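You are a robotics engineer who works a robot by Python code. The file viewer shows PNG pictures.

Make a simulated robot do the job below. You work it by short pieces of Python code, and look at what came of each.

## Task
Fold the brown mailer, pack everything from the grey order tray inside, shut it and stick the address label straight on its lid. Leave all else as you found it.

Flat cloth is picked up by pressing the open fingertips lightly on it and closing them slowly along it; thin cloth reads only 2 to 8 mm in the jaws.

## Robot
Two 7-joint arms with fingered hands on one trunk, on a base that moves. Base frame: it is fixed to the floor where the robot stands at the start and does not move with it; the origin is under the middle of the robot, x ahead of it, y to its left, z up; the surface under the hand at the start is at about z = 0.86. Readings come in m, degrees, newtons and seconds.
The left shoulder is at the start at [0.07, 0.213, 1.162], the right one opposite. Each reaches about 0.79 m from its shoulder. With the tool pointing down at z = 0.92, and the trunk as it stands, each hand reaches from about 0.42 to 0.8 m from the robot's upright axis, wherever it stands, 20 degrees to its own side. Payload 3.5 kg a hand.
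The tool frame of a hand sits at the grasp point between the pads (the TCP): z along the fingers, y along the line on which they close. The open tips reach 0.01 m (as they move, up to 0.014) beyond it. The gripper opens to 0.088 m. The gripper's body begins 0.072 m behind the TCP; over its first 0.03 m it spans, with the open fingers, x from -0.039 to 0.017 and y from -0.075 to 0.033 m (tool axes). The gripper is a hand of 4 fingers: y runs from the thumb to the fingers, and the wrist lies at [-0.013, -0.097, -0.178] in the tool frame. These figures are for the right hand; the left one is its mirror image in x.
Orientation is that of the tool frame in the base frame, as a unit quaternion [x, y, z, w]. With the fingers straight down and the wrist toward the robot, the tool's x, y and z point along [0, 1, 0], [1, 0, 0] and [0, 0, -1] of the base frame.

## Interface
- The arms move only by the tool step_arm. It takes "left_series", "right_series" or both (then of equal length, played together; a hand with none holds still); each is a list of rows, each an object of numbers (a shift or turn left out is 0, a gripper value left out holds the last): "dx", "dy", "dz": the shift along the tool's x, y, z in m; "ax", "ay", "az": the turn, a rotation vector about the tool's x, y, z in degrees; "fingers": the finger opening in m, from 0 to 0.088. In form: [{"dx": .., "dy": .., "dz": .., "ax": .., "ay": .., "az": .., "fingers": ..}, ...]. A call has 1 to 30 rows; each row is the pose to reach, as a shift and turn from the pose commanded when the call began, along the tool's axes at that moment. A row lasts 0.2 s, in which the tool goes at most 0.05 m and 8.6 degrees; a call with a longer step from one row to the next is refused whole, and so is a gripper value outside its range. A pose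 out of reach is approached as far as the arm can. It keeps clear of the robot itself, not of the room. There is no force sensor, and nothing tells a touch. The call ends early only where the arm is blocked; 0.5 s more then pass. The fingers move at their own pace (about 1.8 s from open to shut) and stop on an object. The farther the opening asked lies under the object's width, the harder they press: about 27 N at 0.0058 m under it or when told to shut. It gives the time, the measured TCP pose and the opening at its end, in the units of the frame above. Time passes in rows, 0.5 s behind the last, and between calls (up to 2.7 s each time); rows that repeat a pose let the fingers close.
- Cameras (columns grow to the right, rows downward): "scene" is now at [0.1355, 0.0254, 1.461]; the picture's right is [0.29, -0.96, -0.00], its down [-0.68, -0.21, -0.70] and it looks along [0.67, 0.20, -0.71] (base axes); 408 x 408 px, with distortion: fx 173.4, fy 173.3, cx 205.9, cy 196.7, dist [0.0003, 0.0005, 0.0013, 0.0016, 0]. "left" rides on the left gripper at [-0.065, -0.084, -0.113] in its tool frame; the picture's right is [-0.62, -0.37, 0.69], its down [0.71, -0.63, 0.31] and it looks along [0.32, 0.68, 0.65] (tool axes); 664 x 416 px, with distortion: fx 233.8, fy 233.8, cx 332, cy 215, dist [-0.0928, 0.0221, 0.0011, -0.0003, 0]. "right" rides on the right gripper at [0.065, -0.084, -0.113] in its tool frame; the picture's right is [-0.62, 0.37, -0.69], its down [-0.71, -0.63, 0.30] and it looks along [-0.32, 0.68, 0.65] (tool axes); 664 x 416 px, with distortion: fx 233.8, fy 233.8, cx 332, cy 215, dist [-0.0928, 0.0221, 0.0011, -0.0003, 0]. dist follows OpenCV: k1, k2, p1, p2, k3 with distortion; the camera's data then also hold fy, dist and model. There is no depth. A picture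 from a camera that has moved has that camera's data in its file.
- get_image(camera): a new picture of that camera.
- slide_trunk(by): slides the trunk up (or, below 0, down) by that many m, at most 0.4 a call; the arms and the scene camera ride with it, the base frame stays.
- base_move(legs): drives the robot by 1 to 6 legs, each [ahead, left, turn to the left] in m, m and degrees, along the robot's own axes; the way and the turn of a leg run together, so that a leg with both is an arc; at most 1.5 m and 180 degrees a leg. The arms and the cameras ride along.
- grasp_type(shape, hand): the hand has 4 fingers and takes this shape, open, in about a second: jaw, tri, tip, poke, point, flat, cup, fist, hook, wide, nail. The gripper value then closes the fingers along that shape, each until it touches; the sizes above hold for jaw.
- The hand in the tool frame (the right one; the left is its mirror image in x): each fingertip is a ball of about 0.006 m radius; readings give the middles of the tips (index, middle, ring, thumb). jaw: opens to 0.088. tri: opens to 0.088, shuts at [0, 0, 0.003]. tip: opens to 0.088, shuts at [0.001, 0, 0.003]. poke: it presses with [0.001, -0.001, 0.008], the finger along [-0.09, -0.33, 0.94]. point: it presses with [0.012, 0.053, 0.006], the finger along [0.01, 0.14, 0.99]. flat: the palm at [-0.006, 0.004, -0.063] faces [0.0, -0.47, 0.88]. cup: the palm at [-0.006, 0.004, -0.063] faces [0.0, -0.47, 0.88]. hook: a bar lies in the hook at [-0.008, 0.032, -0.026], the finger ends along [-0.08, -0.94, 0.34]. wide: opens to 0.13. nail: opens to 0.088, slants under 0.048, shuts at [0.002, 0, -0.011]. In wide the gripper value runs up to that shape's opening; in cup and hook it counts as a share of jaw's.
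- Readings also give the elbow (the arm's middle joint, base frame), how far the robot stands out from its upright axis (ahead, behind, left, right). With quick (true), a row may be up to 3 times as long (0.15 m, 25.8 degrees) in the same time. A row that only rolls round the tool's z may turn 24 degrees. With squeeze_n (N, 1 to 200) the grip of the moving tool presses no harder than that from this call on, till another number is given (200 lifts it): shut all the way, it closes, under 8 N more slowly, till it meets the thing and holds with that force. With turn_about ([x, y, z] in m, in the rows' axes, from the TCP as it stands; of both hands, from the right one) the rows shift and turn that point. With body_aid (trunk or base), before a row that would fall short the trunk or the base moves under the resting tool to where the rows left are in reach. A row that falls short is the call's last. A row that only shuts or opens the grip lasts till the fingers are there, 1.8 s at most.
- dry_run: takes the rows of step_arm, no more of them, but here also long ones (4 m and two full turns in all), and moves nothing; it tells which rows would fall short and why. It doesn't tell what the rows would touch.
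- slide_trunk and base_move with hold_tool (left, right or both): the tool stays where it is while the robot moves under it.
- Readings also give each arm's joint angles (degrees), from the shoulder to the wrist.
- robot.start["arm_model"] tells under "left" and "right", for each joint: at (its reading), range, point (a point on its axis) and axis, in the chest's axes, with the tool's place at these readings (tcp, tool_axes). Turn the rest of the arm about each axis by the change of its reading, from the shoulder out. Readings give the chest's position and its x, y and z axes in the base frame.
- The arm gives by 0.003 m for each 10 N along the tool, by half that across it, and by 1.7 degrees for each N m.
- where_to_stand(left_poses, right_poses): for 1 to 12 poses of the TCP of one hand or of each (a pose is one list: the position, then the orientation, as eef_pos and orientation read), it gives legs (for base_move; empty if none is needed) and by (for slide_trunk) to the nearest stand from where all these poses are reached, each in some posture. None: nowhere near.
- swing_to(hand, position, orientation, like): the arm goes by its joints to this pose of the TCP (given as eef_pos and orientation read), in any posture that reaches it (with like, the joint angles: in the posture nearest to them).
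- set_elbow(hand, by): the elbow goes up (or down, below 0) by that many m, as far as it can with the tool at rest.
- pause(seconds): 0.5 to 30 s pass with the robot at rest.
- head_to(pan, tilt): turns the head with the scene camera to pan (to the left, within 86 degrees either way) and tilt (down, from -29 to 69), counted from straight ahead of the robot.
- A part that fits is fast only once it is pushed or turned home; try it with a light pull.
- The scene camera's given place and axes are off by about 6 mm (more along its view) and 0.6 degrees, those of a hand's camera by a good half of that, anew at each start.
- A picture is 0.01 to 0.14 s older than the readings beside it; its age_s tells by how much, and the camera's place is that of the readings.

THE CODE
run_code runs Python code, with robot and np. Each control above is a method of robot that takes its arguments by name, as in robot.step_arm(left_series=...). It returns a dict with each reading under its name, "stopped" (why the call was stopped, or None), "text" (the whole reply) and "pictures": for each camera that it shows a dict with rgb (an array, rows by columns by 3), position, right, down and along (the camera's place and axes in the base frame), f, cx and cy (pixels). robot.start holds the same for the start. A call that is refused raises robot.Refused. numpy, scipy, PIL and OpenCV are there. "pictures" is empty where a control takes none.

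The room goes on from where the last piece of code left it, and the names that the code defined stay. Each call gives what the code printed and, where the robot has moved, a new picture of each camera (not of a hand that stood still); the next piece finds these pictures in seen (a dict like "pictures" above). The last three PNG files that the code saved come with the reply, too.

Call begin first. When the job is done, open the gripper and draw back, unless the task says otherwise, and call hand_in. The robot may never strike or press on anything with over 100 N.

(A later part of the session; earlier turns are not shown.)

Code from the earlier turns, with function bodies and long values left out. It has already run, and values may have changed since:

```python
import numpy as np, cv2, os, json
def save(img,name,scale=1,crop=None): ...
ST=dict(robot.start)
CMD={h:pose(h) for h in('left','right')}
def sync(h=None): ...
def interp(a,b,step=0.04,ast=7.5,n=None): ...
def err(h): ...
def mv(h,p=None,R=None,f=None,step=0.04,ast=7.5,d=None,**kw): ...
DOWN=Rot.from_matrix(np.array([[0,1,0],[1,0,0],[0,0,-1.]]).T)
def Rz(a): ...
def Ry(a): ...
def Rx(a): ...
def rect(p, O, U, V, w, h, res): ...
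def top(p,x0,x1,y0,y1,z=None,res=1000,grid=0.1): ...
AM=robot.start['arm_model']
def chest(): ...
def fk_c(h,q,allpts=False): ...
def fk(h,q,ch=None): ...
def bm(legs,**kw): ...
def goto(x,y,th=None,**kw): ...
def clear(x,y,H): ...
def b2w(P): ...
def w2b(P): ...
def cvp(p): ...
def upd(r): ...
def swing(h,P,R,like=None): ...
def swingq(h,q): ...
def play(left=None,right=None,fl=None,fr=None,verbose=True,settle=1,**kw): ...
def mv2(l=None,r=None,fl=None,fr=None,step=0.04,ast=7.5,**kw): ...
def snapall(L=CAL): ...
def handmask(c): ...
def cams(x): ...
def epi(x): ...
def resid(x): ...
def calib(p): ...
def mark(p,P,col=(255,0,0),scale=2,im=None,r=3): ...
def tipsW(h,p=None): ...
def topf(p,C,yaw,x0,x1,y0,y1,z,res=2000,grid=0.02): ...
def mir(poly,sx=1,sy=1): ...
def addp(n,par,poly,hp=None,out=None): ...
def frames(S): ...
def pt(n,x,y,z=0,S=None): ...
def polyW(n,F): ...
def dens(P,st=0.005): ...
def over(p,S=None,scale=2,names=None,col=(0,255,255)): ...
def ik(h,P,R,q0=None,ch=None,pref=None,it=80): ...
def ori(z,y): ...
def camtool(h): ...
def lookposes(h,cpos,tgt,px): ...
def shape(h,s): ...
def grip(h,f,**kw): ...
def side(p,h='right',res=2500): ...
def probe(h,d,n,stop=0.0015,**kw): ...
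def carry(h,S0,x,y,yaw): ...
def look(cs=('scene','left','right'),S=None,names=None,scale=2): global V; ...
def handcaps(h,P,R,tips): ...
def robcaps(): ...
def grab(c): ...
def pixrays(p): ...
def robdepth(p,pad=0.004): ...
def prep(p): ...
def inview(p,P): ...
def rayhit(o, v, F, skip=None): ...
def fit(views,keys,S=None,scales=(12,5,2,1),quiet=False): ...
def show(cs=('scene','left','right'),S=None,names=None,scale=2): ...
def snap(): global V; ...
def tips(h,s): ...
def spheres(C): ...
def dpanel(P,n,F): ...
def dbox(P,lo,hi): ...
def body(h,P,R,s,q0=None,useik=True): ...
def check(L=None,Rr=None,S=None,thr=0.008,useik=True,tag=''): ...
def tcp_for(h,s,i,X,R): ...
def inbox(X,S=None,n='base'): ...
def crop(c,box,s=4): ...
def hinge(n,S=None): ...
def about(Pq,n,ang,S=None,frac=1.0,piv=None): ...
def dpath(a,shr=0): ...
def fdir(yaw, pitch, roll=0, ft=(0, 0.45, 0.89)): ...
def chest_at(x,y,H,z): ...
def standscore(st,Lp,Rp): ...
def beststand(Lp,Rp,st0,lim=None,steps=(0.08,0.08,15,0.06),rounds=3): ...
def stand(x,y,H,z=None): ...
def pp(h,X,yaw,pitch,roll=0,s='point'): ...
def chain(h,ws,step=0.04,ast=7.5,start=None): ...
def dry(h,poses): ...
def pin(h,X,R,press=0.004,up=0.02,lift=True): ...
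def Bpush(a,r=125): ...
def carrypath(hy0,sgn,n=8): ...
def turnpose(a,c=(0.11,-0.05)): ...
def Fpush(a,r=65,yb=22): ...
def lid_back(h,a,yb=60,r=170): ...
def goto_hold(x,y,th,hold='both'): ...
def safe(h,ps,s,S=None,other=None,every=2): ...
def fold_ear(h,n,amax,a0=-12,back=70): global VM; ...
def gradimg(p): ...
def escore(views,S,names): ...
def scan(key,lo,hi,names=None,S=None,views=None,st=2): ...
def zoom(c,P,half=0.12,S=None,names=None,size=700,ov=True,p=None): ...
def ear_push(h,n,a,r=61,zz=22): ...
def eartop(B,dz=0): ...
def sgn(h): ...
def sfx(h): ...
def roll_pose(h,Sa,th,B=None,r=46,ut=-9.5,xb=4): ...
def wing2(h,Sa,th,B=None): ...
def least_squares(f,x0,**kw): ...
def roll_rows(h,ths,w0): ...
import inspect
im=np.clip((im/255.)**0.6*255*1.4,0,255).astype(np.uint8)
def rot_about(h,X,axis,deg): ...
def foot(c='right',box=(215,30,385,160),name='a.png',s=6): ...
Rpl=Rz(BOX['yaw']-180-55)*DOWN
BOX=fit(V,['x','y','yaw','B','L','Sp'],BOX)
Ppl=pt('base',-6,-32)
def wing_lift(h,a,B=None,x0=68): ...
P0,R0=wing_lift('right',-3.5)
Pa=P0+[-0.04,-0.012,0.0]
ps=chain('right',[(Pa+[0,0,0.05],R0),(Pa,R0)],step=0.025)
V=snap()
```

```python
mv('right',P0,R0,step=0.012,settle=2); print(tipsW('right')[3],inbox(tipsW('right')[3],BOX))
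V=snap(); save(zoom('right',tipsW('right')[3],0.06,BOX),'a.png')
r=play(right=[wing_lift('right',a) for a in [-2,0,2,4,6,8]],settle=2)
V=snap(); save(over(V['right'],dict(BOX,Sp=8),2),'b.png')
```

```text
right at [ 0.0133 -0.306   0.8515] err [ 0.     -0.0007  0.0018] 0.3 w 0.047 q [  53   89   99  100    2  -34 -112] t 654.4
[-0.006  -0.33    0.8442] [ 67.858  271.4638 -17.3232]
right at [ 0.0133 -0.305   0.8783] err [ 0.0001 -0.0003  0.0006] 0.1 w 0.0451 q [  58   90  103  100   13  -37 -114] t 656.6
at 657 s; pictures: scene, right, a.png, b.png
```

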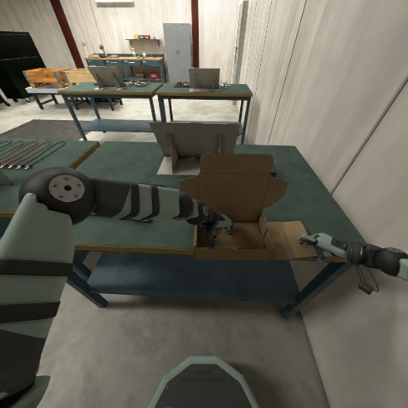

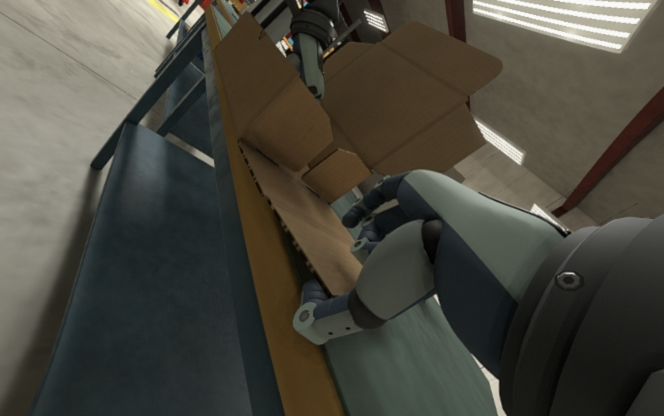

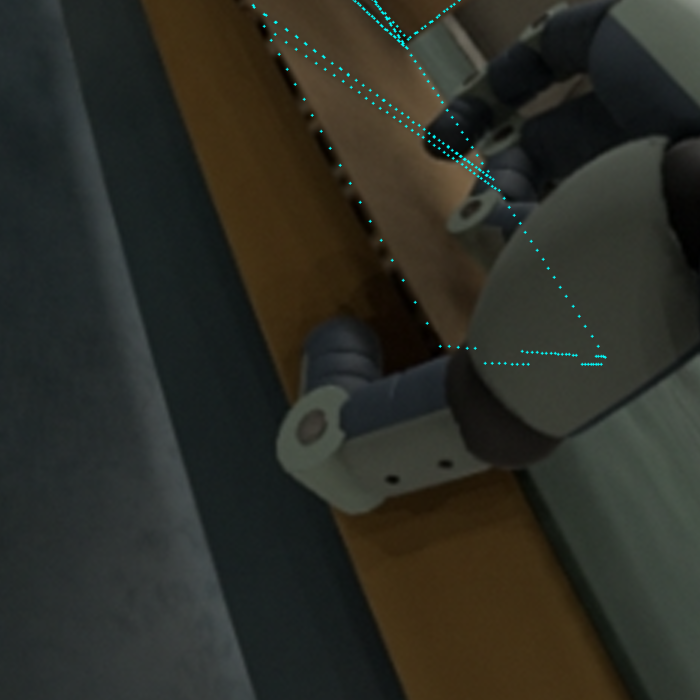

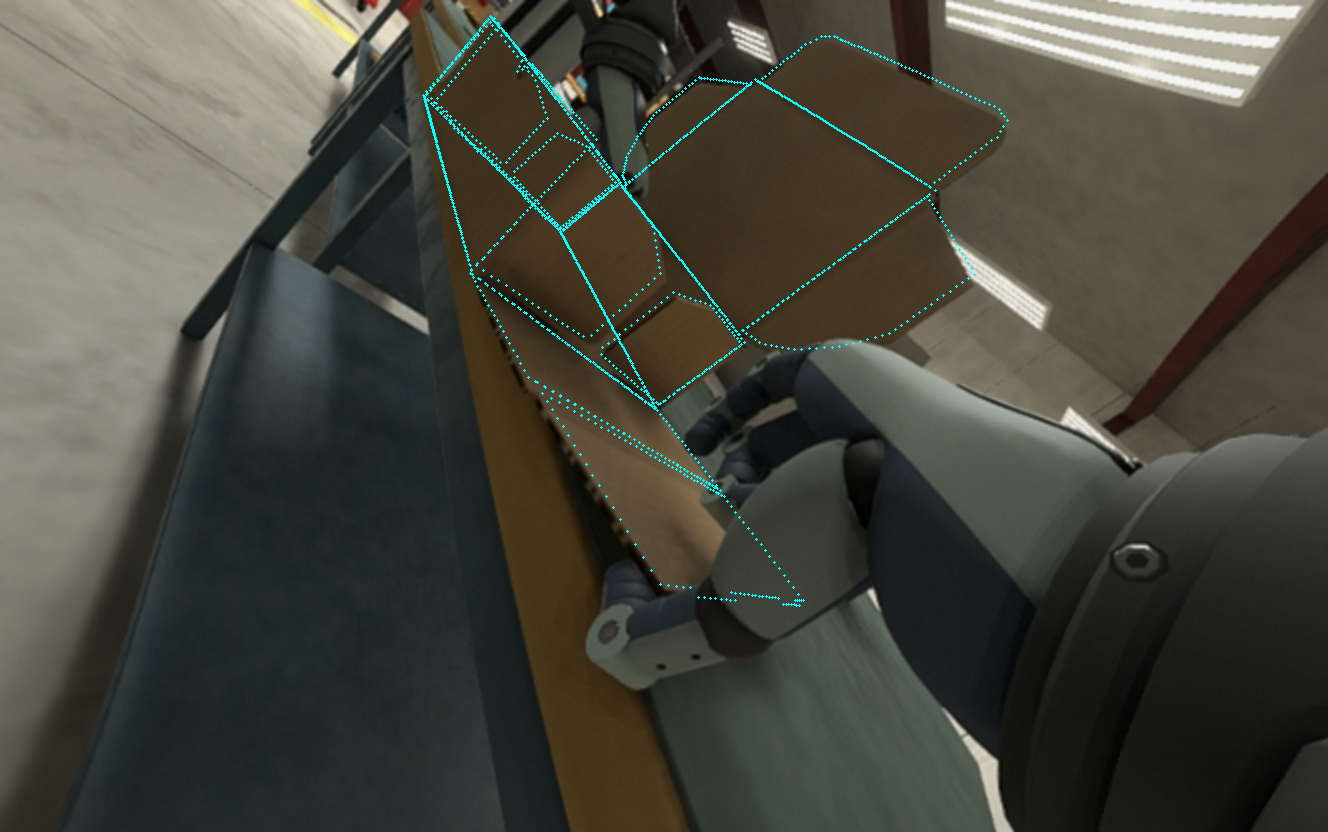

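```python
r=play(right=[wing_lift('right',8,x0=x) for x in [65,62,59]],settle=1,verbose=False)
ps=[wing_lift('right',a,x0=59) for a in np.arange(11,46,3.4)]
print(dry('right',ps))
r=play(right=ps,settle=2); print(ST['right_elbow'],ST['stands out'])
V=snap(); BOX=fit(V,['x','y','yaw','Sp','Ip'],dict(BOX,Sp=40,Rp=3,Ip=3))
show(['scene','left','right'],BOX)
```

```text
every row is in reach
right at [ 0.0213 -0.2634  0.9593] err [0.0006 0.0003 0.0017] 0.2 w 0.0465 q [  72   76  120   93   61  -38 -128] t 661.1
[-0.2775 -0.4673  1.1027] [0.579, 0.265, 0.28, 0.557]
fit {'x': 0.0522, 'y': -0.0565, 'yaw': 182.1, 'Sp': 35.8, 'Ip': 16.1} med 0.5 n 898
at 661 s; pictures: scene, right, left, a.png, b.png, c.png
```

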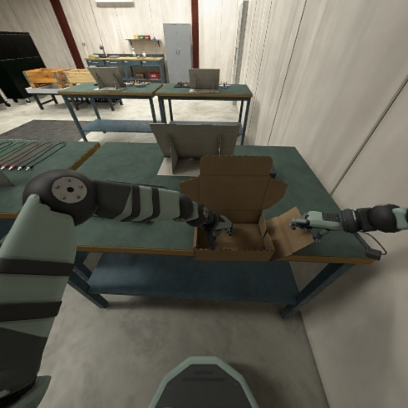

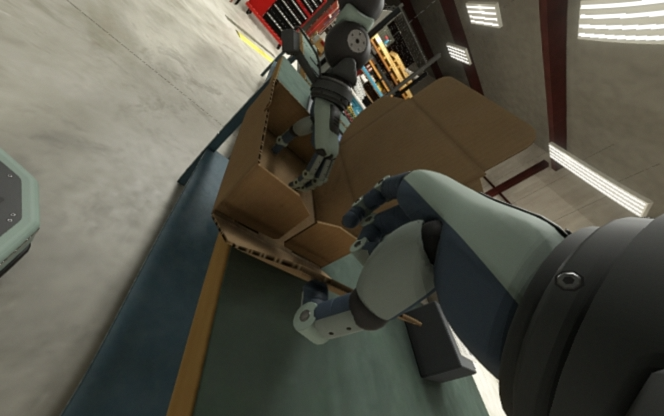

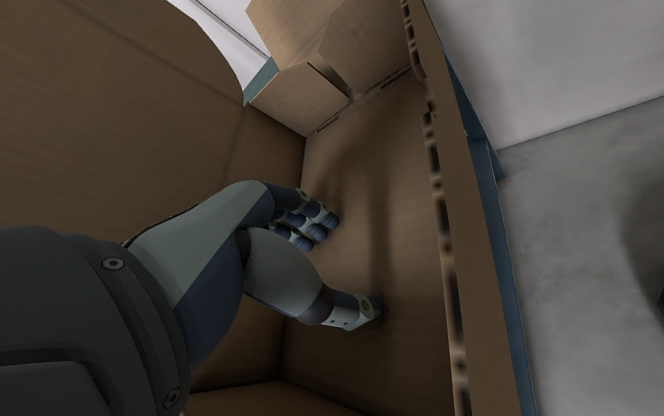

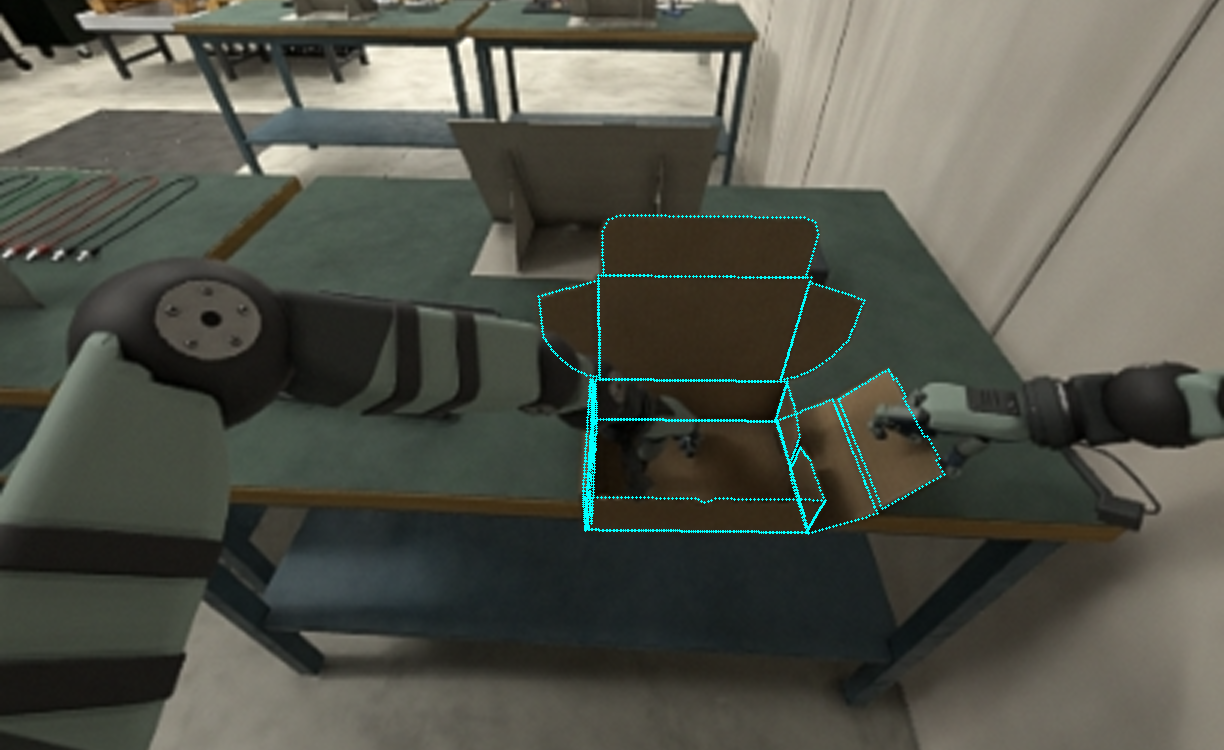

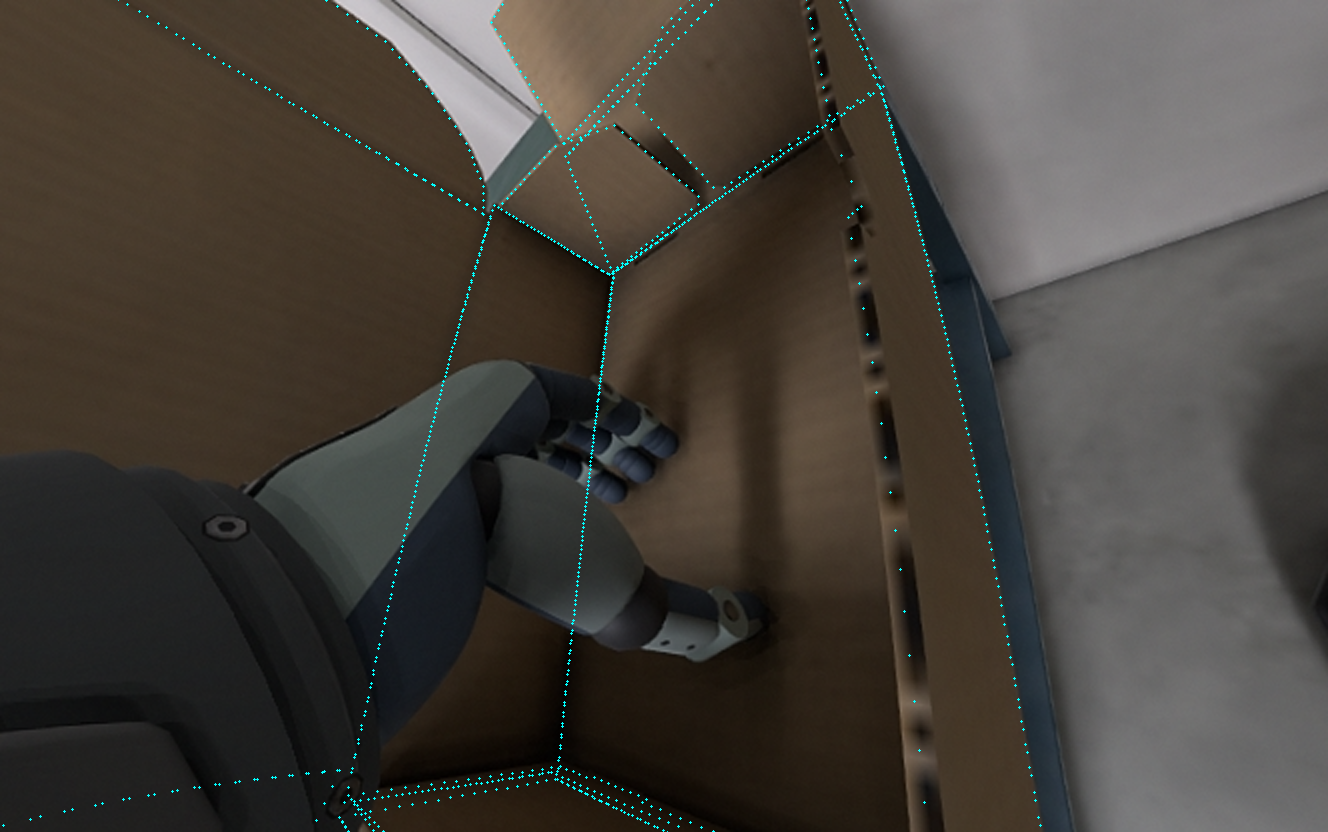

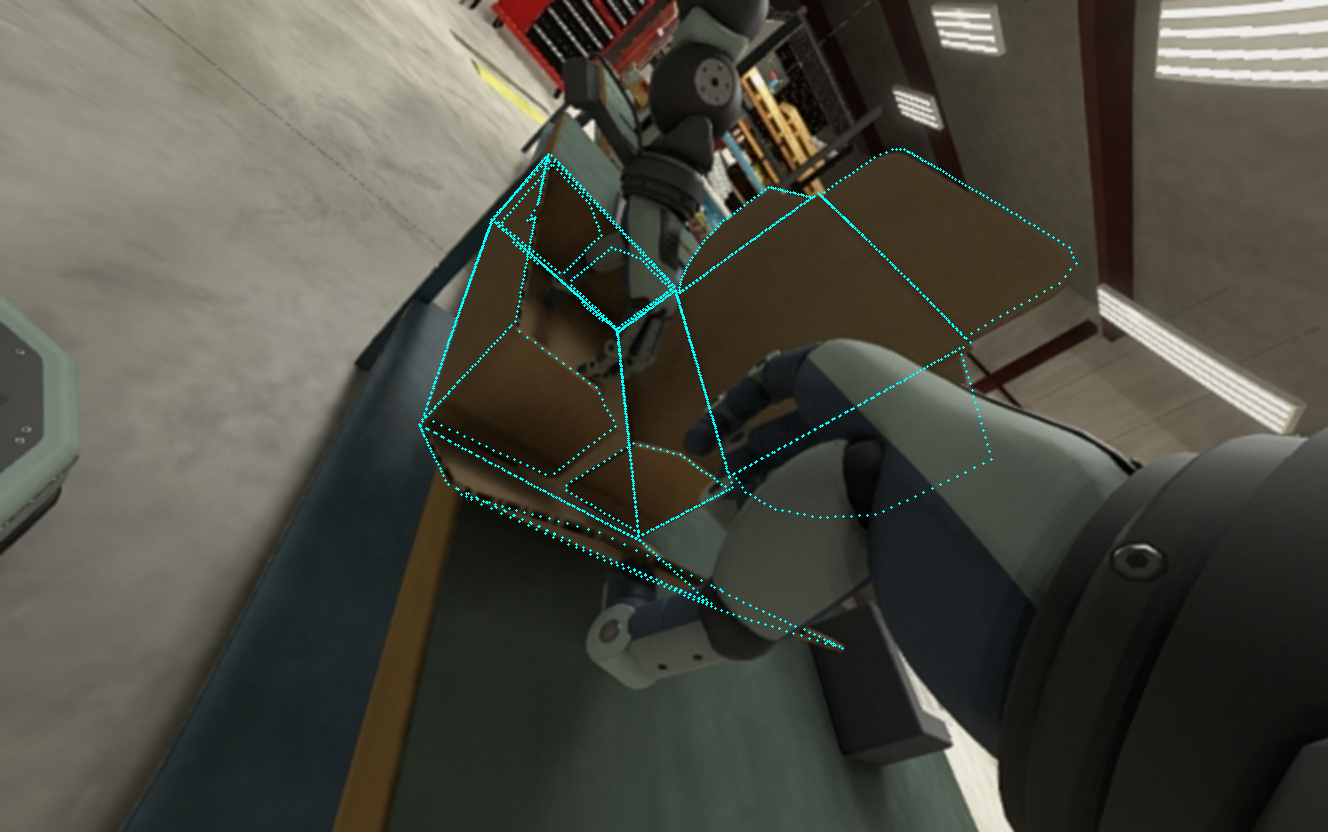

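```python
W2=[(38,18),(45,20),(52,22),(59,24),(66,27),(73,30),(79,34),(84,38),(88,43),(90,50),(90,56),(90,62)]
ps=chain('right',[wing2('right',*a)[:2] for a in W2],step=0.015)
for a in W2[::3]+[W2[-1]]:
    P,R,S=wing2('right',*a); check((*CMD['left'],0.06),(P,R,'nail'),S,useik=False,tag=str(a))
print(len(ps),dry('right',ps))
r=play(right=ps,settle=2); print(ST['right_elbow'],ST['stands out'],err('left'))
V=snap(); BOX=fit(V,['x','y','yaw','Sp','Ip','L'],dict(BOX,Sp=89,Rp=31,Ip=31))
show(['scene','left','right'],BOX)
```

```text
(38, 18) L i2-base:-5 m2-base:-5 r2-base:-2 t2-base:-5 i2-table:-2 m2-table:-2 r2-table:1 t2-table:-2 | R t2-Ip:-2 | hh pi-i2:183
(59, 24) L i2-base:-5 m2-base:-5 r2-base:-2 t2-base:-5 i2-table:-2 m2-table:-2 r2-table:1 t2-table:-2 | R t2-Ip:-1 | hh pi-i2:146
(79, 34) L i2-base:-5 m2-base:-5 r2-base:-2 t2-base:-5 i2-table:-2 m2-table:-2 r2-table:1 t2-table:-2 | R t2-Ip:-1 | hh pi-i2:105
(90, 50) L i2-base:-5 m2-base:-5 r2-base:-2 t2-base:-5 i2-table:-2 m2-table:-2 r2-table:1 t2-table:-2 | R t2-Ip:-1 | hh pi-i2:69
(90, 62) L i2-base:-5 m2-base:-5 r2-base:-2 t2-base:-5 i2-table:-2 m2-table:-2 r2-table:1 t2-table:-2 | R t2-Ip:-1 | hh pi-i2:58
20 every row is in reach
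right at [ 0.0072 -0.099   0.9769] err [-0.0002  0.0003  0.0015] 0.2 w 0.0463 q [  88   54  107  101   63  -29 -116] t 666.0
[-0.181  -0.4054  1.1262] [0.579, 0.265, 0.281, 0.51] (array([-0.0005, -0.0007,  0.0069]), np.float64(0.5137056332215482))
fit {'x': 0.0524, 'y': -0.058, 'yaw': 182.1, 'Sp': 91.2, 'Ip': 28.0, 'L': 0.6} med 0.7 n 698
at 666 s; pictures: scene, right, left, a.png, b.png, c.png
```

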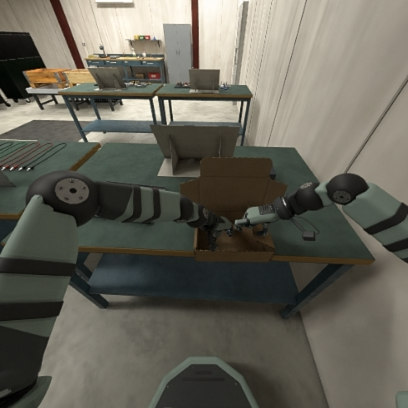

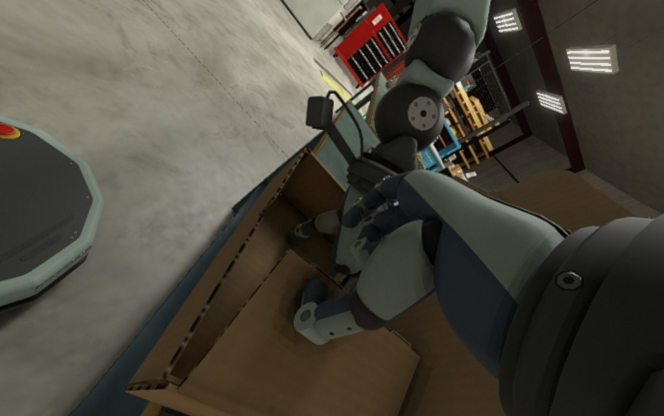

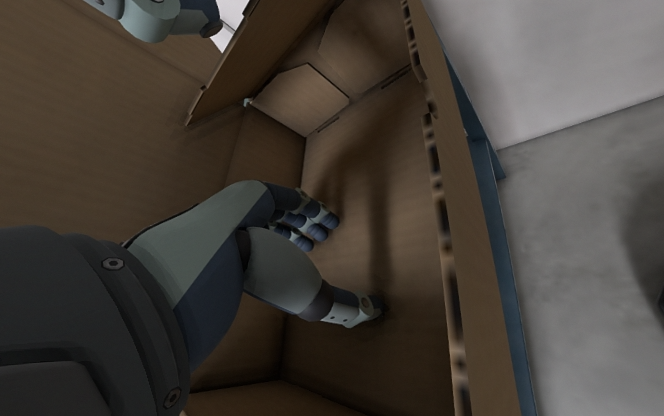

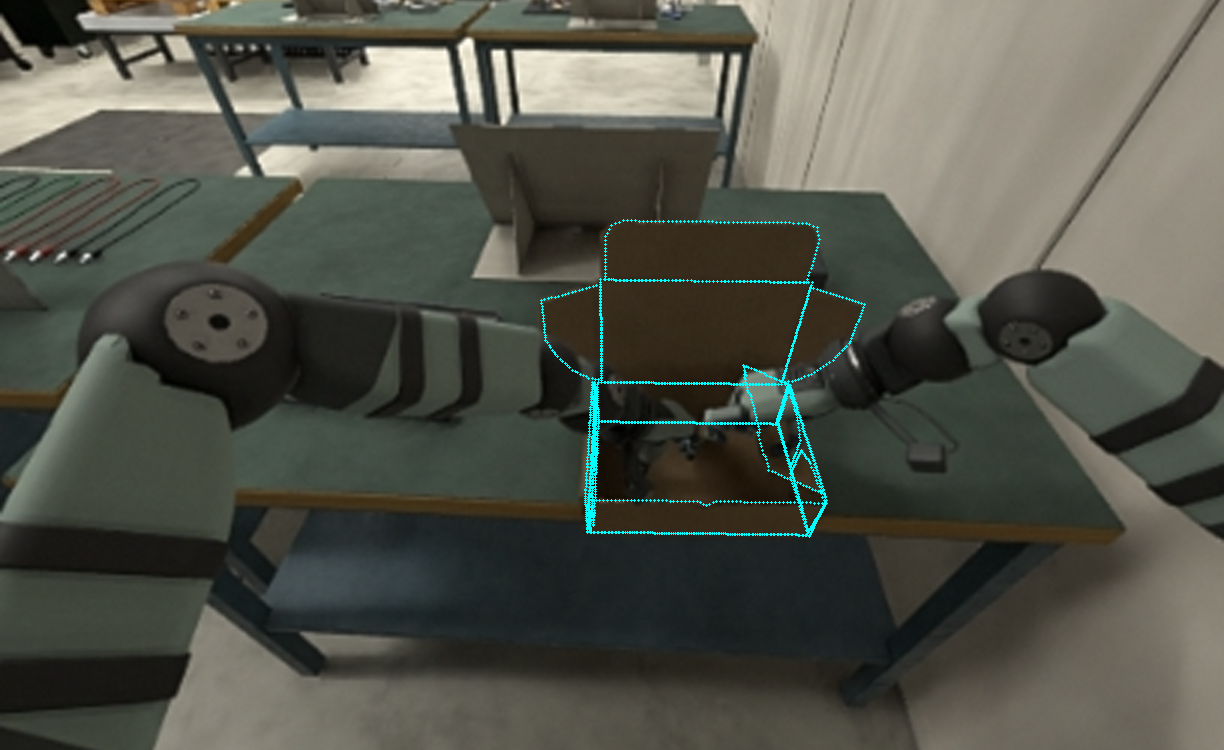

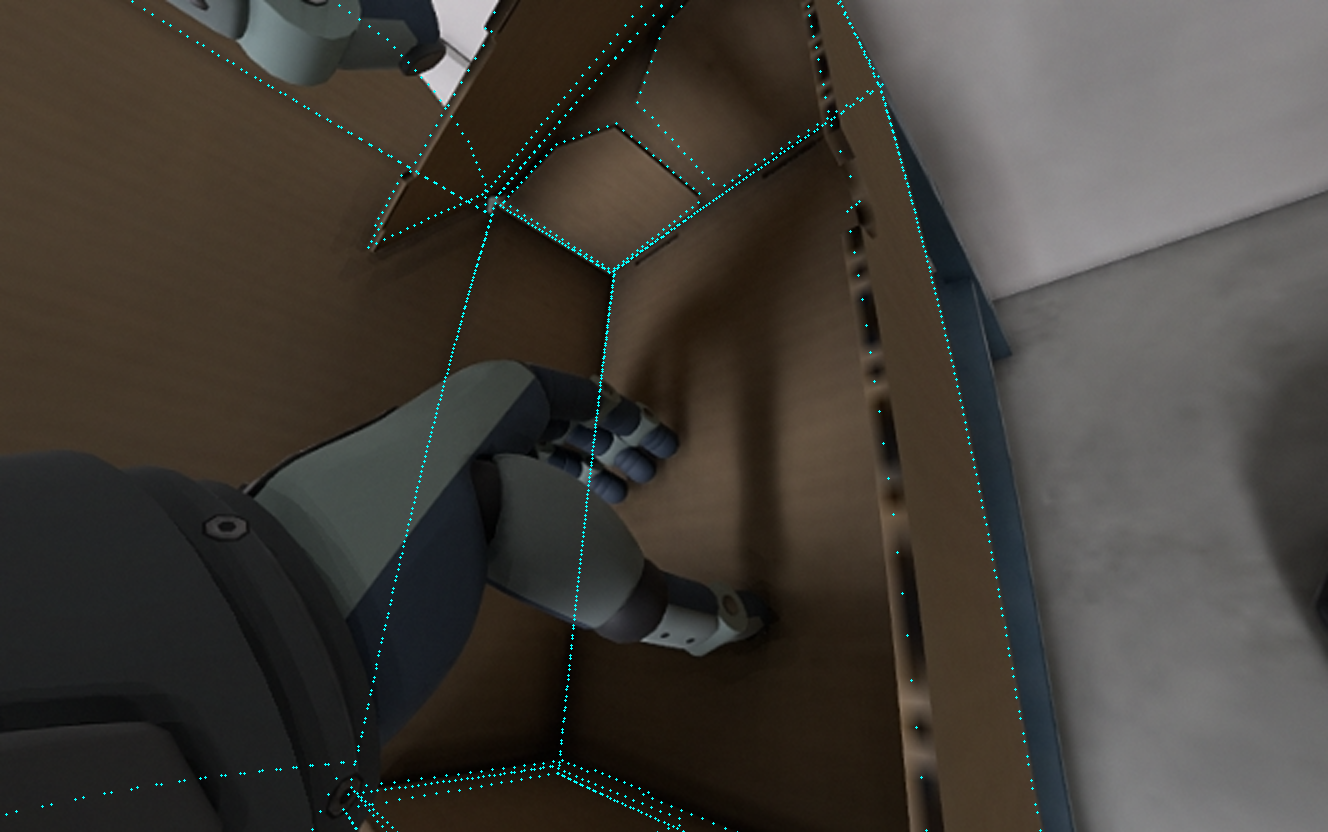

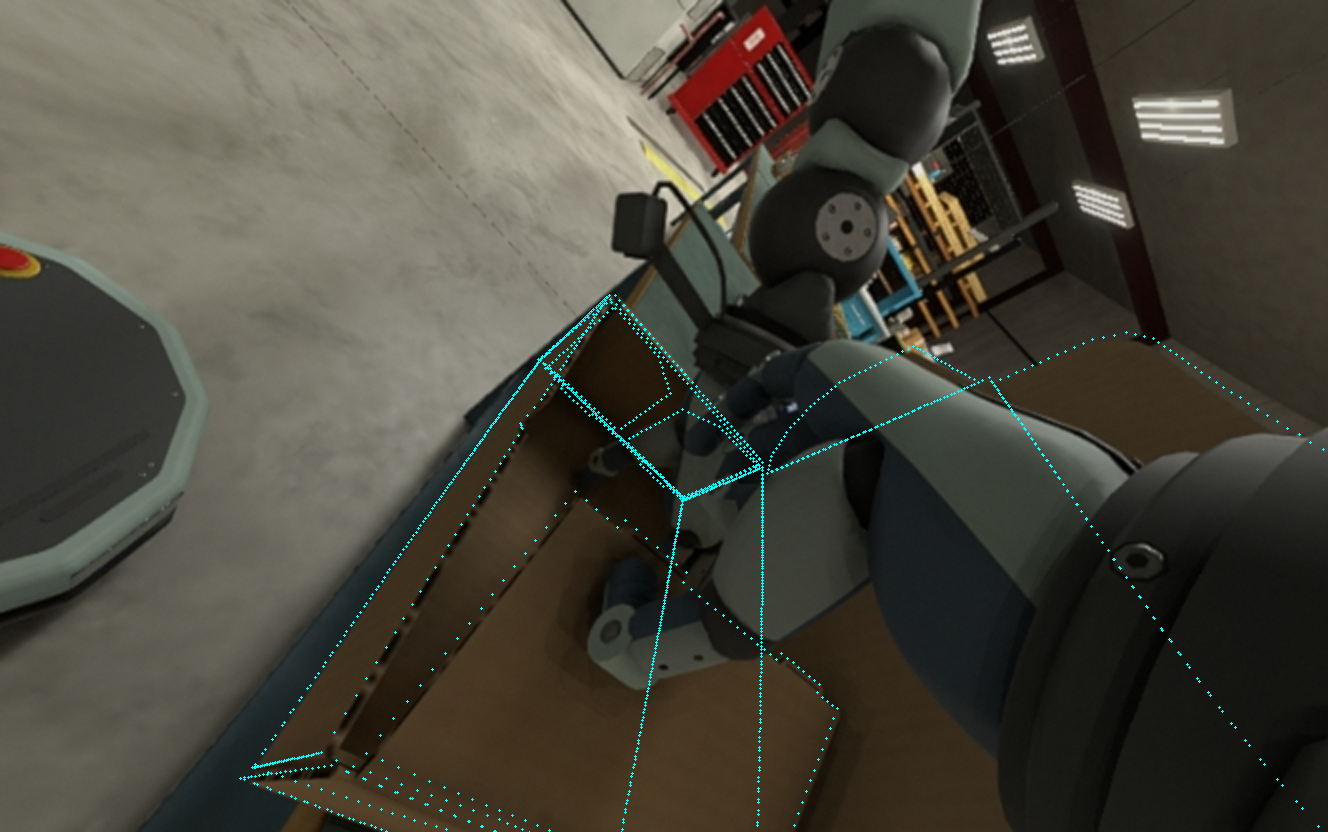

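```python
back=[(88,50),(80,40),(70,30),(60,20),(52,12),(46,8),(40,5)]
ps=chain('right',[wing2('right',*a)[:2] for a in back],step=0.02)
r=play(right=ps,settle=1)
V=snap(); BOX=fit(V,['x','y','yaw','Sp','Ip'],dict(BOX,Sp=47,Rp=4,Ip=4))
show(['scene','right'],BOX)
for Sa,th in [(42,6),(47,8),(60,20),(75,40),(90,60),(90,90)]:
    P,R,w,S=roll_pose('right',Sa,th); check((*CMD['left'],0.06),(P,R,w),S,tag='roll %d %d w%.3f %s'%(Sa,th,w,P))
print(CMD['right'][0],tipsW('right'))
```

```text
right at [ 0.022  -0.2681  0.9533] err [0.0016 0.0016 0.0011] 0.2 w 0.0474 q [  79   78  107   94   53  -40 -126] t 668.9
fit {'x': 0.0522, 'y': -0.0557, 'yaw': 182.1, 'Sp': 38.4, 'Ip': 16.5} med 0.56 n 916
roll 42 6 w0.055 [ 0.0572 -0.3051  0.9247] L q[114, 4, 45, 90, 15, -3, -53]  m27 i2-base:-5 m2-base:-5 r2-base:-2 t2-base:-5 i2-table:-2 m2-table:-2 r2-table:1 t2-table:-2 | R q[86, 49, 65, 34, 32, -106, -144]  m9 i1-Ip:2 i2-Ip:-7 m1-Ip:2 m2-Ip:-7 r1-Ip:5 r2-Ip:-7 | hh i1-m2:206
roll 47 8 w0.055 [ 0.0569 -0.2965  0.9345] L q[114, 4, 45, 90, 15, -3, -53]  m27 i2-base:-5 m2-base:-5 r2-base:-2 t2-base:-5 i2-table:-2 m2-table:-2 r2-table:1 t2-table:-2 | R q[89, 50, 64, 39, 37, -102, -146]  m13 i1-Ip:3 i2-Ip:-4 m1-Ip:3 m2-Ip:-4 r1-Ip:5 r2-Ip:-6 | hh i1-m2:200
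roll 60 20 w0.055 [ 0.0558 -0.2655  0.9591] L q[114, 4, 45, 90, 15, -3, -53]  m27 i2-base:-5 m2-base:-5 r2-base:-2 t2-base:-5 i2-table:-2 m2-table:-2 r2-table:1 t2-table:-2 | R q[97, 53, 66, 51, 50, -90, -152]  m20 i2-Ip:-1 m2-Ip:-1 r2-Ip:-0 | hh i1-m2:176
roll 75 40 w0.055 [ 0.0541 -0.2181  0.9713] L q[114, 4, 45, 90, 15, -3, -53]  m27 i2-base:-5 m2-base:-5 r2-base:-2 t2-base:-5 i2-table:-2 m2-table:-2 r2-table:1 t2-table:-2 | R q[96, 55, 81, 64, 60, -71, -149]  m23 i2-Ip:-2 m2-Ip:-2 r2-Ip:1 | hh pi-m2:134
roll 90 60 w0.055 [ 0.0525 -0.1735  0.9611] L q[114, 4, 45, 90, 15, -3, -53]  m27 i2-base:-5 m2-base:-5 r2-base:-2 t2-base:-5 i2-table:-2 m2-table:-2 r2-table:1 t2-table:-2 | R q[90, 54, 94, 73, 62, -56, -143]  m22 i2-Ip:-1 m2-Ip:-1 r2-Ip:1 | hh pi-m2:86
roll 90 90 w0.055 [ 0.0521 -0.162   0.9381] L q[114, 4, 45, 90, 15, -3, -53]  m27 i2-base:-5 m2-base:-5 r2-base:-2 t2-base:-5 i2-table:-2 m2-table:-2 r2-table:1 t2-table:-2 | R q[85, 53, 97, 74, 60, -53, -143]  m24 t2-eFp:6 t2-eBp:7 t2-Sp:-1 i2-Ip:-2 m2-Ip:-2 r2-Ip:1 | hh i1-m2:68
[ 0.0204 -0.2697  0.9522] [[ 0.031  -0.2465  0.9737]
 [ 0.0225 -0.2865  0.9901]
 [ 0.0334 -0.2961  0.9949]
 [ 0.0108 -0.2977  0.9526]]
at 669 s; pictures: scene, right, left, a.png, b.png
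```

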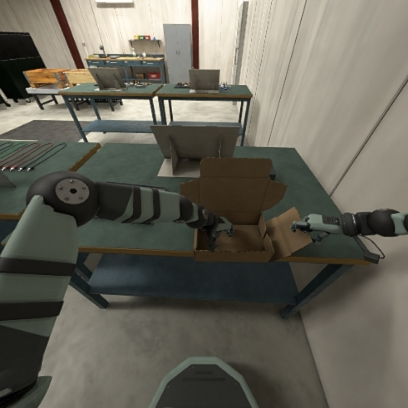

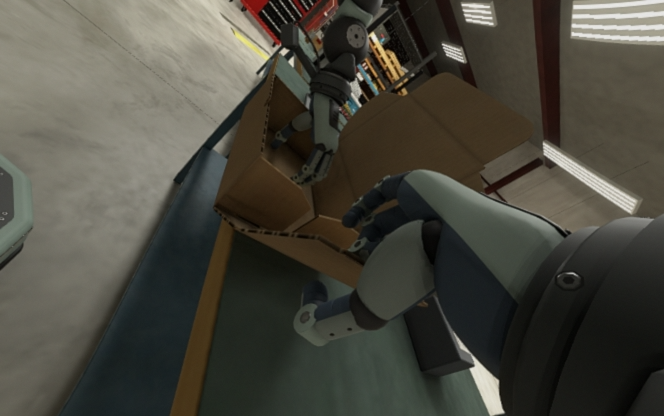

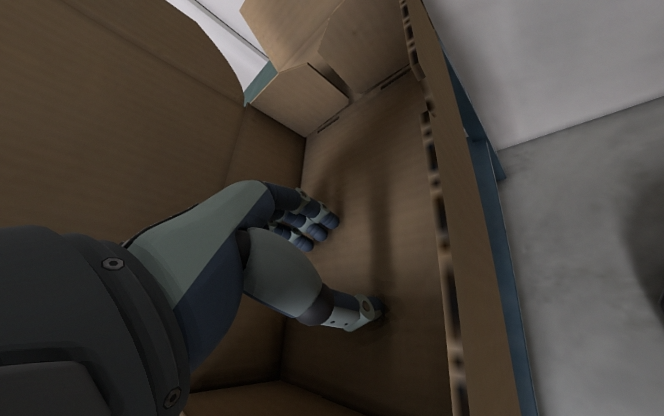

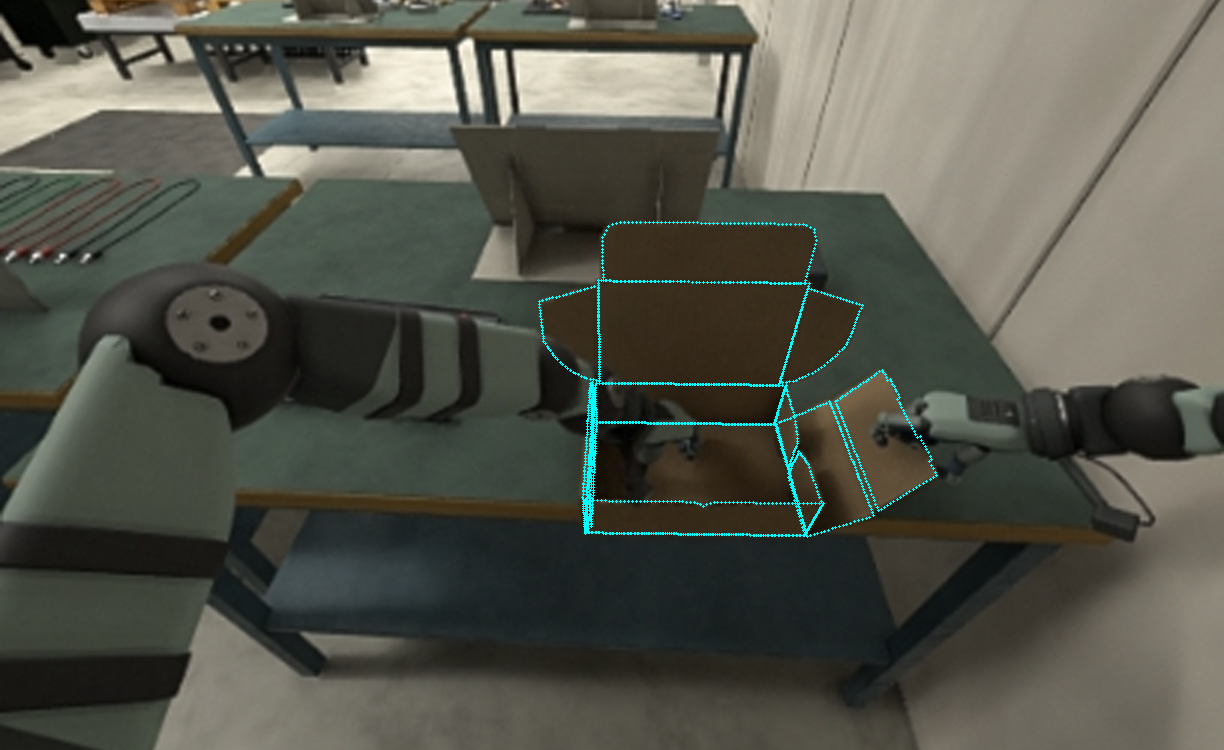

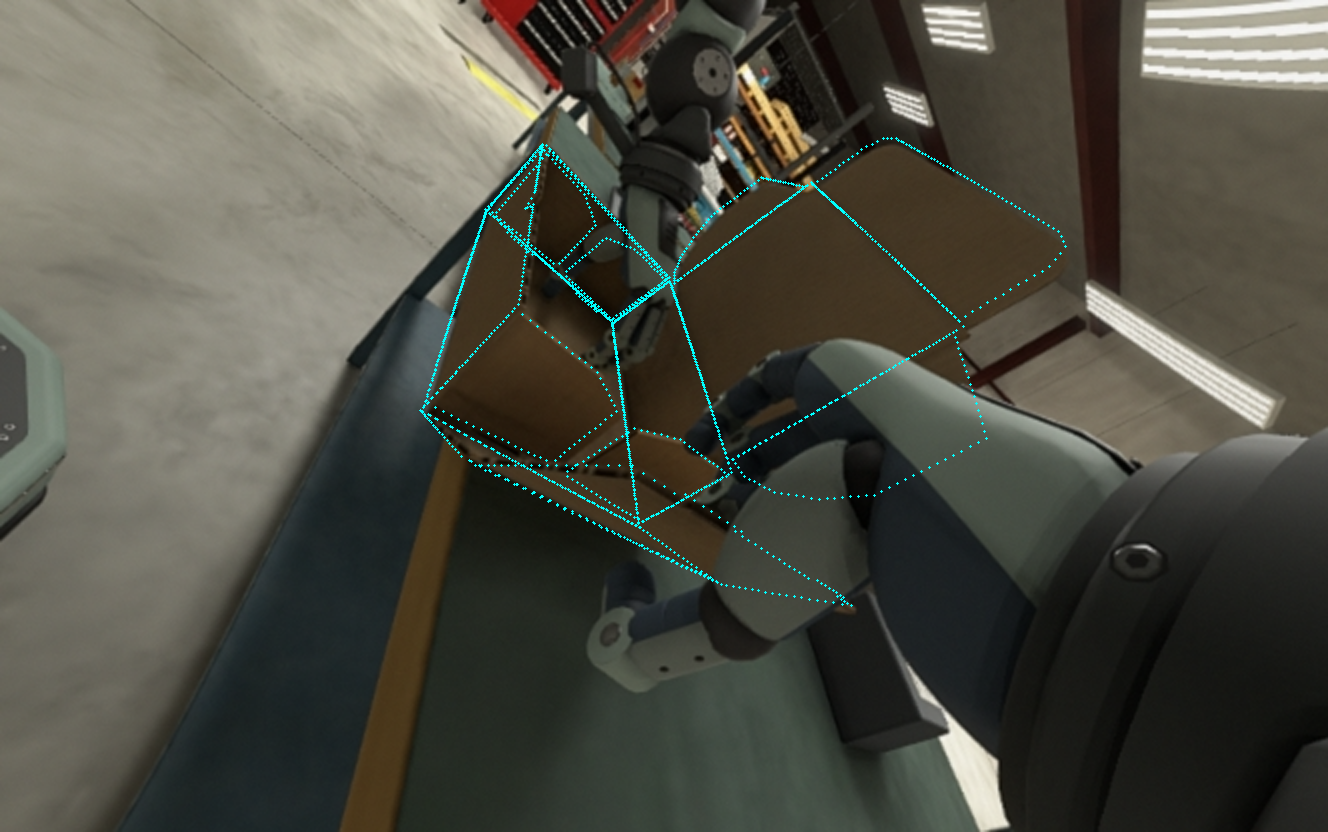

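```python
def roll2(h,Sa,th,B=None,r=46,ut=-9.5,xb=4,off=0):
    B=B or BOX; s=sgn(h); k=sfx(h); S=dict(B,**{'S'+k:Sa,'R'+k:th/2,'I'+k:th/2})
    Xf=pt('I'+k,xb,s*(208+r),-8-off,S); f=inbox(Xf,B); u=125.5-s*f[1]
    phi=np.interp(th,[0,90,120,150,180],[26,26,10,-2,-3])+np.interp(Sa,[45,90],[18,0])
    w=((u-ut) if th>=90 else (4.6+r-ut))/np.cos(np.radians(min(phi,26)))/1000-0.012
    R=Rz(B['yaw']-180+s*np.interp(Sa,[50,85],[68,90]))*Ry(-phi)*DOWN
    return Xf-R.apply([0,w/2+0.006,0.003]),R,w,S
P1,R1,w,S=roll2('right',38.4,20.5,off=16)
Pc,Rc=CMD['right']
n_out=-frames(S)['Ip'][0][:,2]; up=frames(S)['Ip'][0][:,1]; print(n_out,up)
ws=[(Pc+[0,-0.005,0.035],Rc),(Pc+[0.005,-0.045,0.04],Rc)]
ps=chain('right',ws,step=0.02)
for w_ in ps: check(None,(*w_,'nail'),BOX,tag=w_[0])
ps2=chain('right',[(P1+up*0.055,R1),(P1,R1)],step=0.02,start=ws[-1])
for w_ in ps2: check(None,(*w_,0.055),BOX,tag=w_[0])
print(dry('right',ps+ps2))
```

```text
[ 0.0307 -0.8557 -0.5165] [ 0.0185 -0.5162  0.8563]
[ 0.0204 -0.2722  0.9697] R q[82, 78, 107, 93, 56, -41, -126]  m28 t2-Ip:6
[ 0.0204 -0.2747  0.9872] R q[85, 77, 108, 92, 60, -42, -126]  m24 
[ 0.0221 -0.288   0.9888] R q[87, 77, 106, 88, 62, -43, -129]  m22 
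[ 0.0237 -0.3014  0.9905] R q[90, 77, 103, 85, 65, -45, -133]  m19 
[ 0.0254 -0.3147  0.9922] R q[93, 76, 100, 81, 67, -47, -136]  m17 
[ 0.0312 -0.3216  0.9858] R q[88, 76, 102, 77, 63, -53, -138]  m21 
[ 0.0371 -0.3285  0.9794] R q[82, 76, 103, 73, 58, -59, -139]  m26 fore-wall:25
[ 0.0429 -0.3354  0.973 ] R q[78, 76, 103, 69, 50, -66, -138]  m34 wrist2-wall:21 fore-wall:13
[ 0.0487 -0.3423  0.9666] R q[72, 75, 104, 65, 40, -73, -134]  m38 wrist-wall:13 wrist2-wall:11 fore-wall:3
[ 0.0484 -0.3328  0.9509] R q[67, 75, 107, 68, 33, -71, -130]  m40 wrist-wall:23 wrist2-wall:19 fore-wall:11
[ 0.0481 -0.3234  0.9352] R q[63, 75, 108, 70, 27, -69, -127]  m39 fore-wall:18
[ 0.0477 -0.3139  0.9195] R q[59, 74, 108, 71, 22, -68, -125]  m39 
every row is in reach
at 669 s; pictures: scene
```

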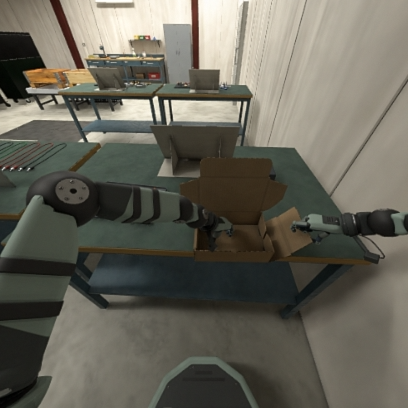

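```python
def roll2(h,Sa,th,B=None,r=46,ut=-9.5,xb=4,off=0):
    B=B or BOX; s=sgn(h); k=sfx(h); S=dict(B,**{'S'+k:Sa,'R'+k:th/2,'I'+k:th/2})
    Xf=pt('I'+k,xb,s*(208+r),-8-off,S); f=inbox(Xf,B); u=125.5-s*f[1]
    phi=np.interp(th,[0,90,120,150,180],[26,26,10,-2,-3])+np.interp(Sa,[45,90],[18,0])
    w=((u-ut) if th>=90 else (4.6+r-ut))/np.cos(np.radians(min(phi,26)))/1000-0.012
    R=Rz(B['yaw']-180+s*np.interp(Sa,[42,85],[56,90]))*Ry(-phi)*DOWN
    return Xf-R.apply([0,w/2+0.006,0.003]),R,w,S
P1,R1,w,S=roll2('right',38.4,20.5,off=13)
ps=chain('right',[(Pc+[-0.075,-0.005,0.005],Rc)],step=0.025)
for w_ in ps: check(None,(*w_,'nail'),BOX,tag=w_[0])
ps2=chain('right',[(P1+[-0.11,0,0.0],R1),(P1,R1)],step=0.03,start=ps[-1])
for w_ in ps2: check(None,(*w_,0.055),BOX,tag=w_[0])
RW_=[(38.4,20.5),(45,22),(52,24),(59,27),(66,31),(73,36),(79,42),(85,50),(89,58),(90,66),(90,74),(90,82),(90,90)]
ps3=chain('right',[roll2('right',*a)[:2] for a in RW_],step=0.014,start=ps2[-1])
for a in RW_[::2]:
    P,R,w,S=roll2('right',*a); check((*CMD['left'],0.06),(P,R,w),S,tag=str(a))
print(dry('right',ps+ps2),len(ps3))
```

```text
[ 0.0017 -0.271   0.9534] R q[78, 82, 107, 98, 51, -40, -124]  m33 m2-Ip:5
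[-0.0171 -0.2722  0.9547] R q[77, 86, 108, 103, 49, -40, -123]  m35 
[-0.0358 -0.2735  0.9559] R q[76, 90, 108, 107, 47, -41, -121]  m37 
[-0.0546 -0.2747  0.9572] R q[75, 94, 108, 111, 45, -41, -120]  m33 
[-0.0578 -0.2833  0.9481] R q[69, 99, 104, 112, 30, -43, -118]  m32 
[-0.0609 -0.2918  0.9391] R q[66, 102, 98, 112, 16, -46, -116]  m32 r2-Ip:7
[-0.0641 -0.3004  0.9301] R q[63, 103, 91, 110, 0, -48, -113]  m34 
[-0.0673 -0.309   0.9211] R q[62, 103, 82, 108, -15, -49, -108]  m36 
[-0.0398 -0.309   0.9211] R q[60, 98, 86, 104, -15, -49, -106]  m40 
[-0.0123 -0.309   0.9211] R q[58, 93, 91, 99, -14, -49, -105]  m45 i1-Ip:4 i2-Ip:3
[ 0.0152 -0.309   0.9211] R q[55, 89, 97, 94, -10, -50, -105]  m50 i1-Ip:3 i2-Ip:4
[ 0.0427 -0.309   0.9211] R q[54, 84, 103, 88, -5, -51, -106]  m44 i1-Ip:6 i2-Ip:5
(38.4, 20.5) L q[114, 4, 45, 90, 15, -3, -53]  m27 i2-base:-5 m2-base:-5 r2-base:-2 t2-base:-5 i2-table:-2 m2-table:-2 r2-table:1 t2-table:-2 | R q[55, 84, 103, 91, -4, -48, -106]  m44 i1-Ip:0 i2-Ip:-7 m1-Ip:6 m2-Ip:0 r2-Ip:7 | hh i1-i2:203
(52, 24) L q[114, 4, 45, 90, 15, -3, -53]  m27 i2-base:-5 m2-base:-5 r2-base:-2 t2-base:-5 i2-table:-2 m2-table:-2 r2-table:1 t2-table:-2 | R q[61, 81, 108, 89, 15, -53, -114]  m39 i1-Ip:6 i2-Ip:-4 m2-Ip:2 | hh i1-i2:185
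(66, 31) L q[114, 4, 45, 90, 15, -3, -53]  m27 i2-base:-5 m2-base:-5 r2-base:-2 t2-base:-5 i2-table:-2 m2-table:-2 r2-table:1 t2-table:-2 | R q[75, 71, 106, 81, 44, -56, -130]  m40 i2-Ip:-3 m2-Ip:1 r2-Ip:6 | hh pi-i2:159
(79, 42) L q[114, 4, 45, 90, 15, -3, -53]  m27 i2-base:-5 m2-base:-5 r2-base:-2 t2-base:-5 i2-table:-2 m2-table:-2 r2-table:1 t2-table:-2 | R q[87, 60, 98, 73, 60, -59, -142]  m24 i2-Ip:-2 m2-Ip:-1 r2-Ip:3 | hh pi-m2:124
(89, 58) L q[114, 4, 45, 90, 15, -3, -53]  m27 i2-base:-5 m2-base:-5 r2-base:-2 t2-base:-5 i2-table:-2 m2-table:-2 r2-table:1 t2-table:-2 | R q[90, 54, 94, 72, 62, -57, -144]  m22 i2-Ip:-1 m2-Ip:-1 r2-Ip:1 | hh pi-m2:89
(90, 74) L q[114, 4, 45, 90, 15, -3, -53]  m27 i2-base:-5 m2-base:-5 r2-base:-2 t2-base:-5 i2-table:-2 m2-table:-2 r2-table:1 t2-table:-2 | R q[88, 54, 96, 74, 61, -54, -143]  m23 t2-Sp:4 t2-Rp:5 i2-Ip:-1 m2-Ip:-1 r2-Ip:1 | hh pi-m2:76
(90, 90) L q[114, 4, 45, 90, 15, -3, -53]  m27 i2-base:-5 m2-base:-5 r2-base:-2 t2-base:-5 i2-table:-2 m2-table:-2 r2-table:1 t2-table:-2 | R q[85, 53, 97, 74, 60, -53, -143]  m24 t2-eFp:6 t2-eBp:7 t2-Sp:-1 i2-Ip:-2 m2-Ip:-2 r2-Ip:1 | hh i1-m2:68
every row is in reach 21
at 669 s; pictures: scene
```

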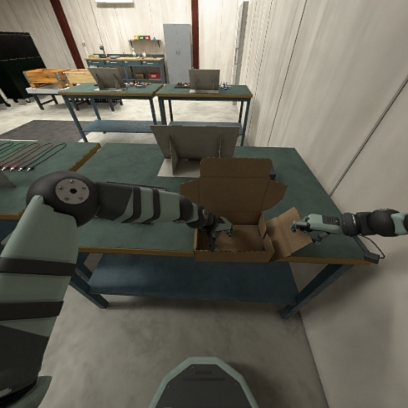

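```python
P1,R1,w,S=roll2('right',38.4,20.5,off=17)
r=mv('right',Pc+[-0.10,-0.005,0.005],Rc,step=0.025); print(ST['right_elbow'],ST['stands out'])
shape('right','jaw'); grip('right',0.055,settle=3)
r=mv('right',P1+[-0.125,0,0],R1,step=0.025); print(ST['right_elbow'],ST['stands out'])
r=mv('right',P1,R1,step=0.025); print(ST['right_elbow'],ST['stands out'])
V=snap(); show(['scene','right'],BOX)
print(dry('right',ps3))
```

```text
right at [-0.0783 -0.2724  0.9576] err [0.0013 0.0023 0.0004] 0.3 w 0.0474 q [  78   99  104  117   43  -41 -118] t 670.6
[-0.3884 -0.4908  1.135 ] [0.58, 0.265, 0.28, 0.571]
right at [-0.0785 -0.2743  0.9576] err [0.0011 0.0004 0.0004] 0.2 w 0.0564 q [  78   99  104  117   43  -41 -119] t 674.1
right at [-0.0816 -0.3118  0.9199] err [0.0006 0.0006 0.0009] 0.1 w 0.0564 q [  80  107   70  110   -6  -51 -114] t 675.6
[-0.4327 -0.489   1.1245] [0.579, 0.265, 0.28, 0.565]
right at [ 0.0443 -0.3123  0.9217] err [0.0014 0.0001 0.0027] 0.1 w 0.0564 q [  84   84   68   87  -15  -51 -100] t 677.2
[-0.3152 -0.4814  1.1083] [0.58, 0.265, 0.28, 0.57]
every row is in reach
at 677 s; pictures: scene, right, left, a.png, b.png
```

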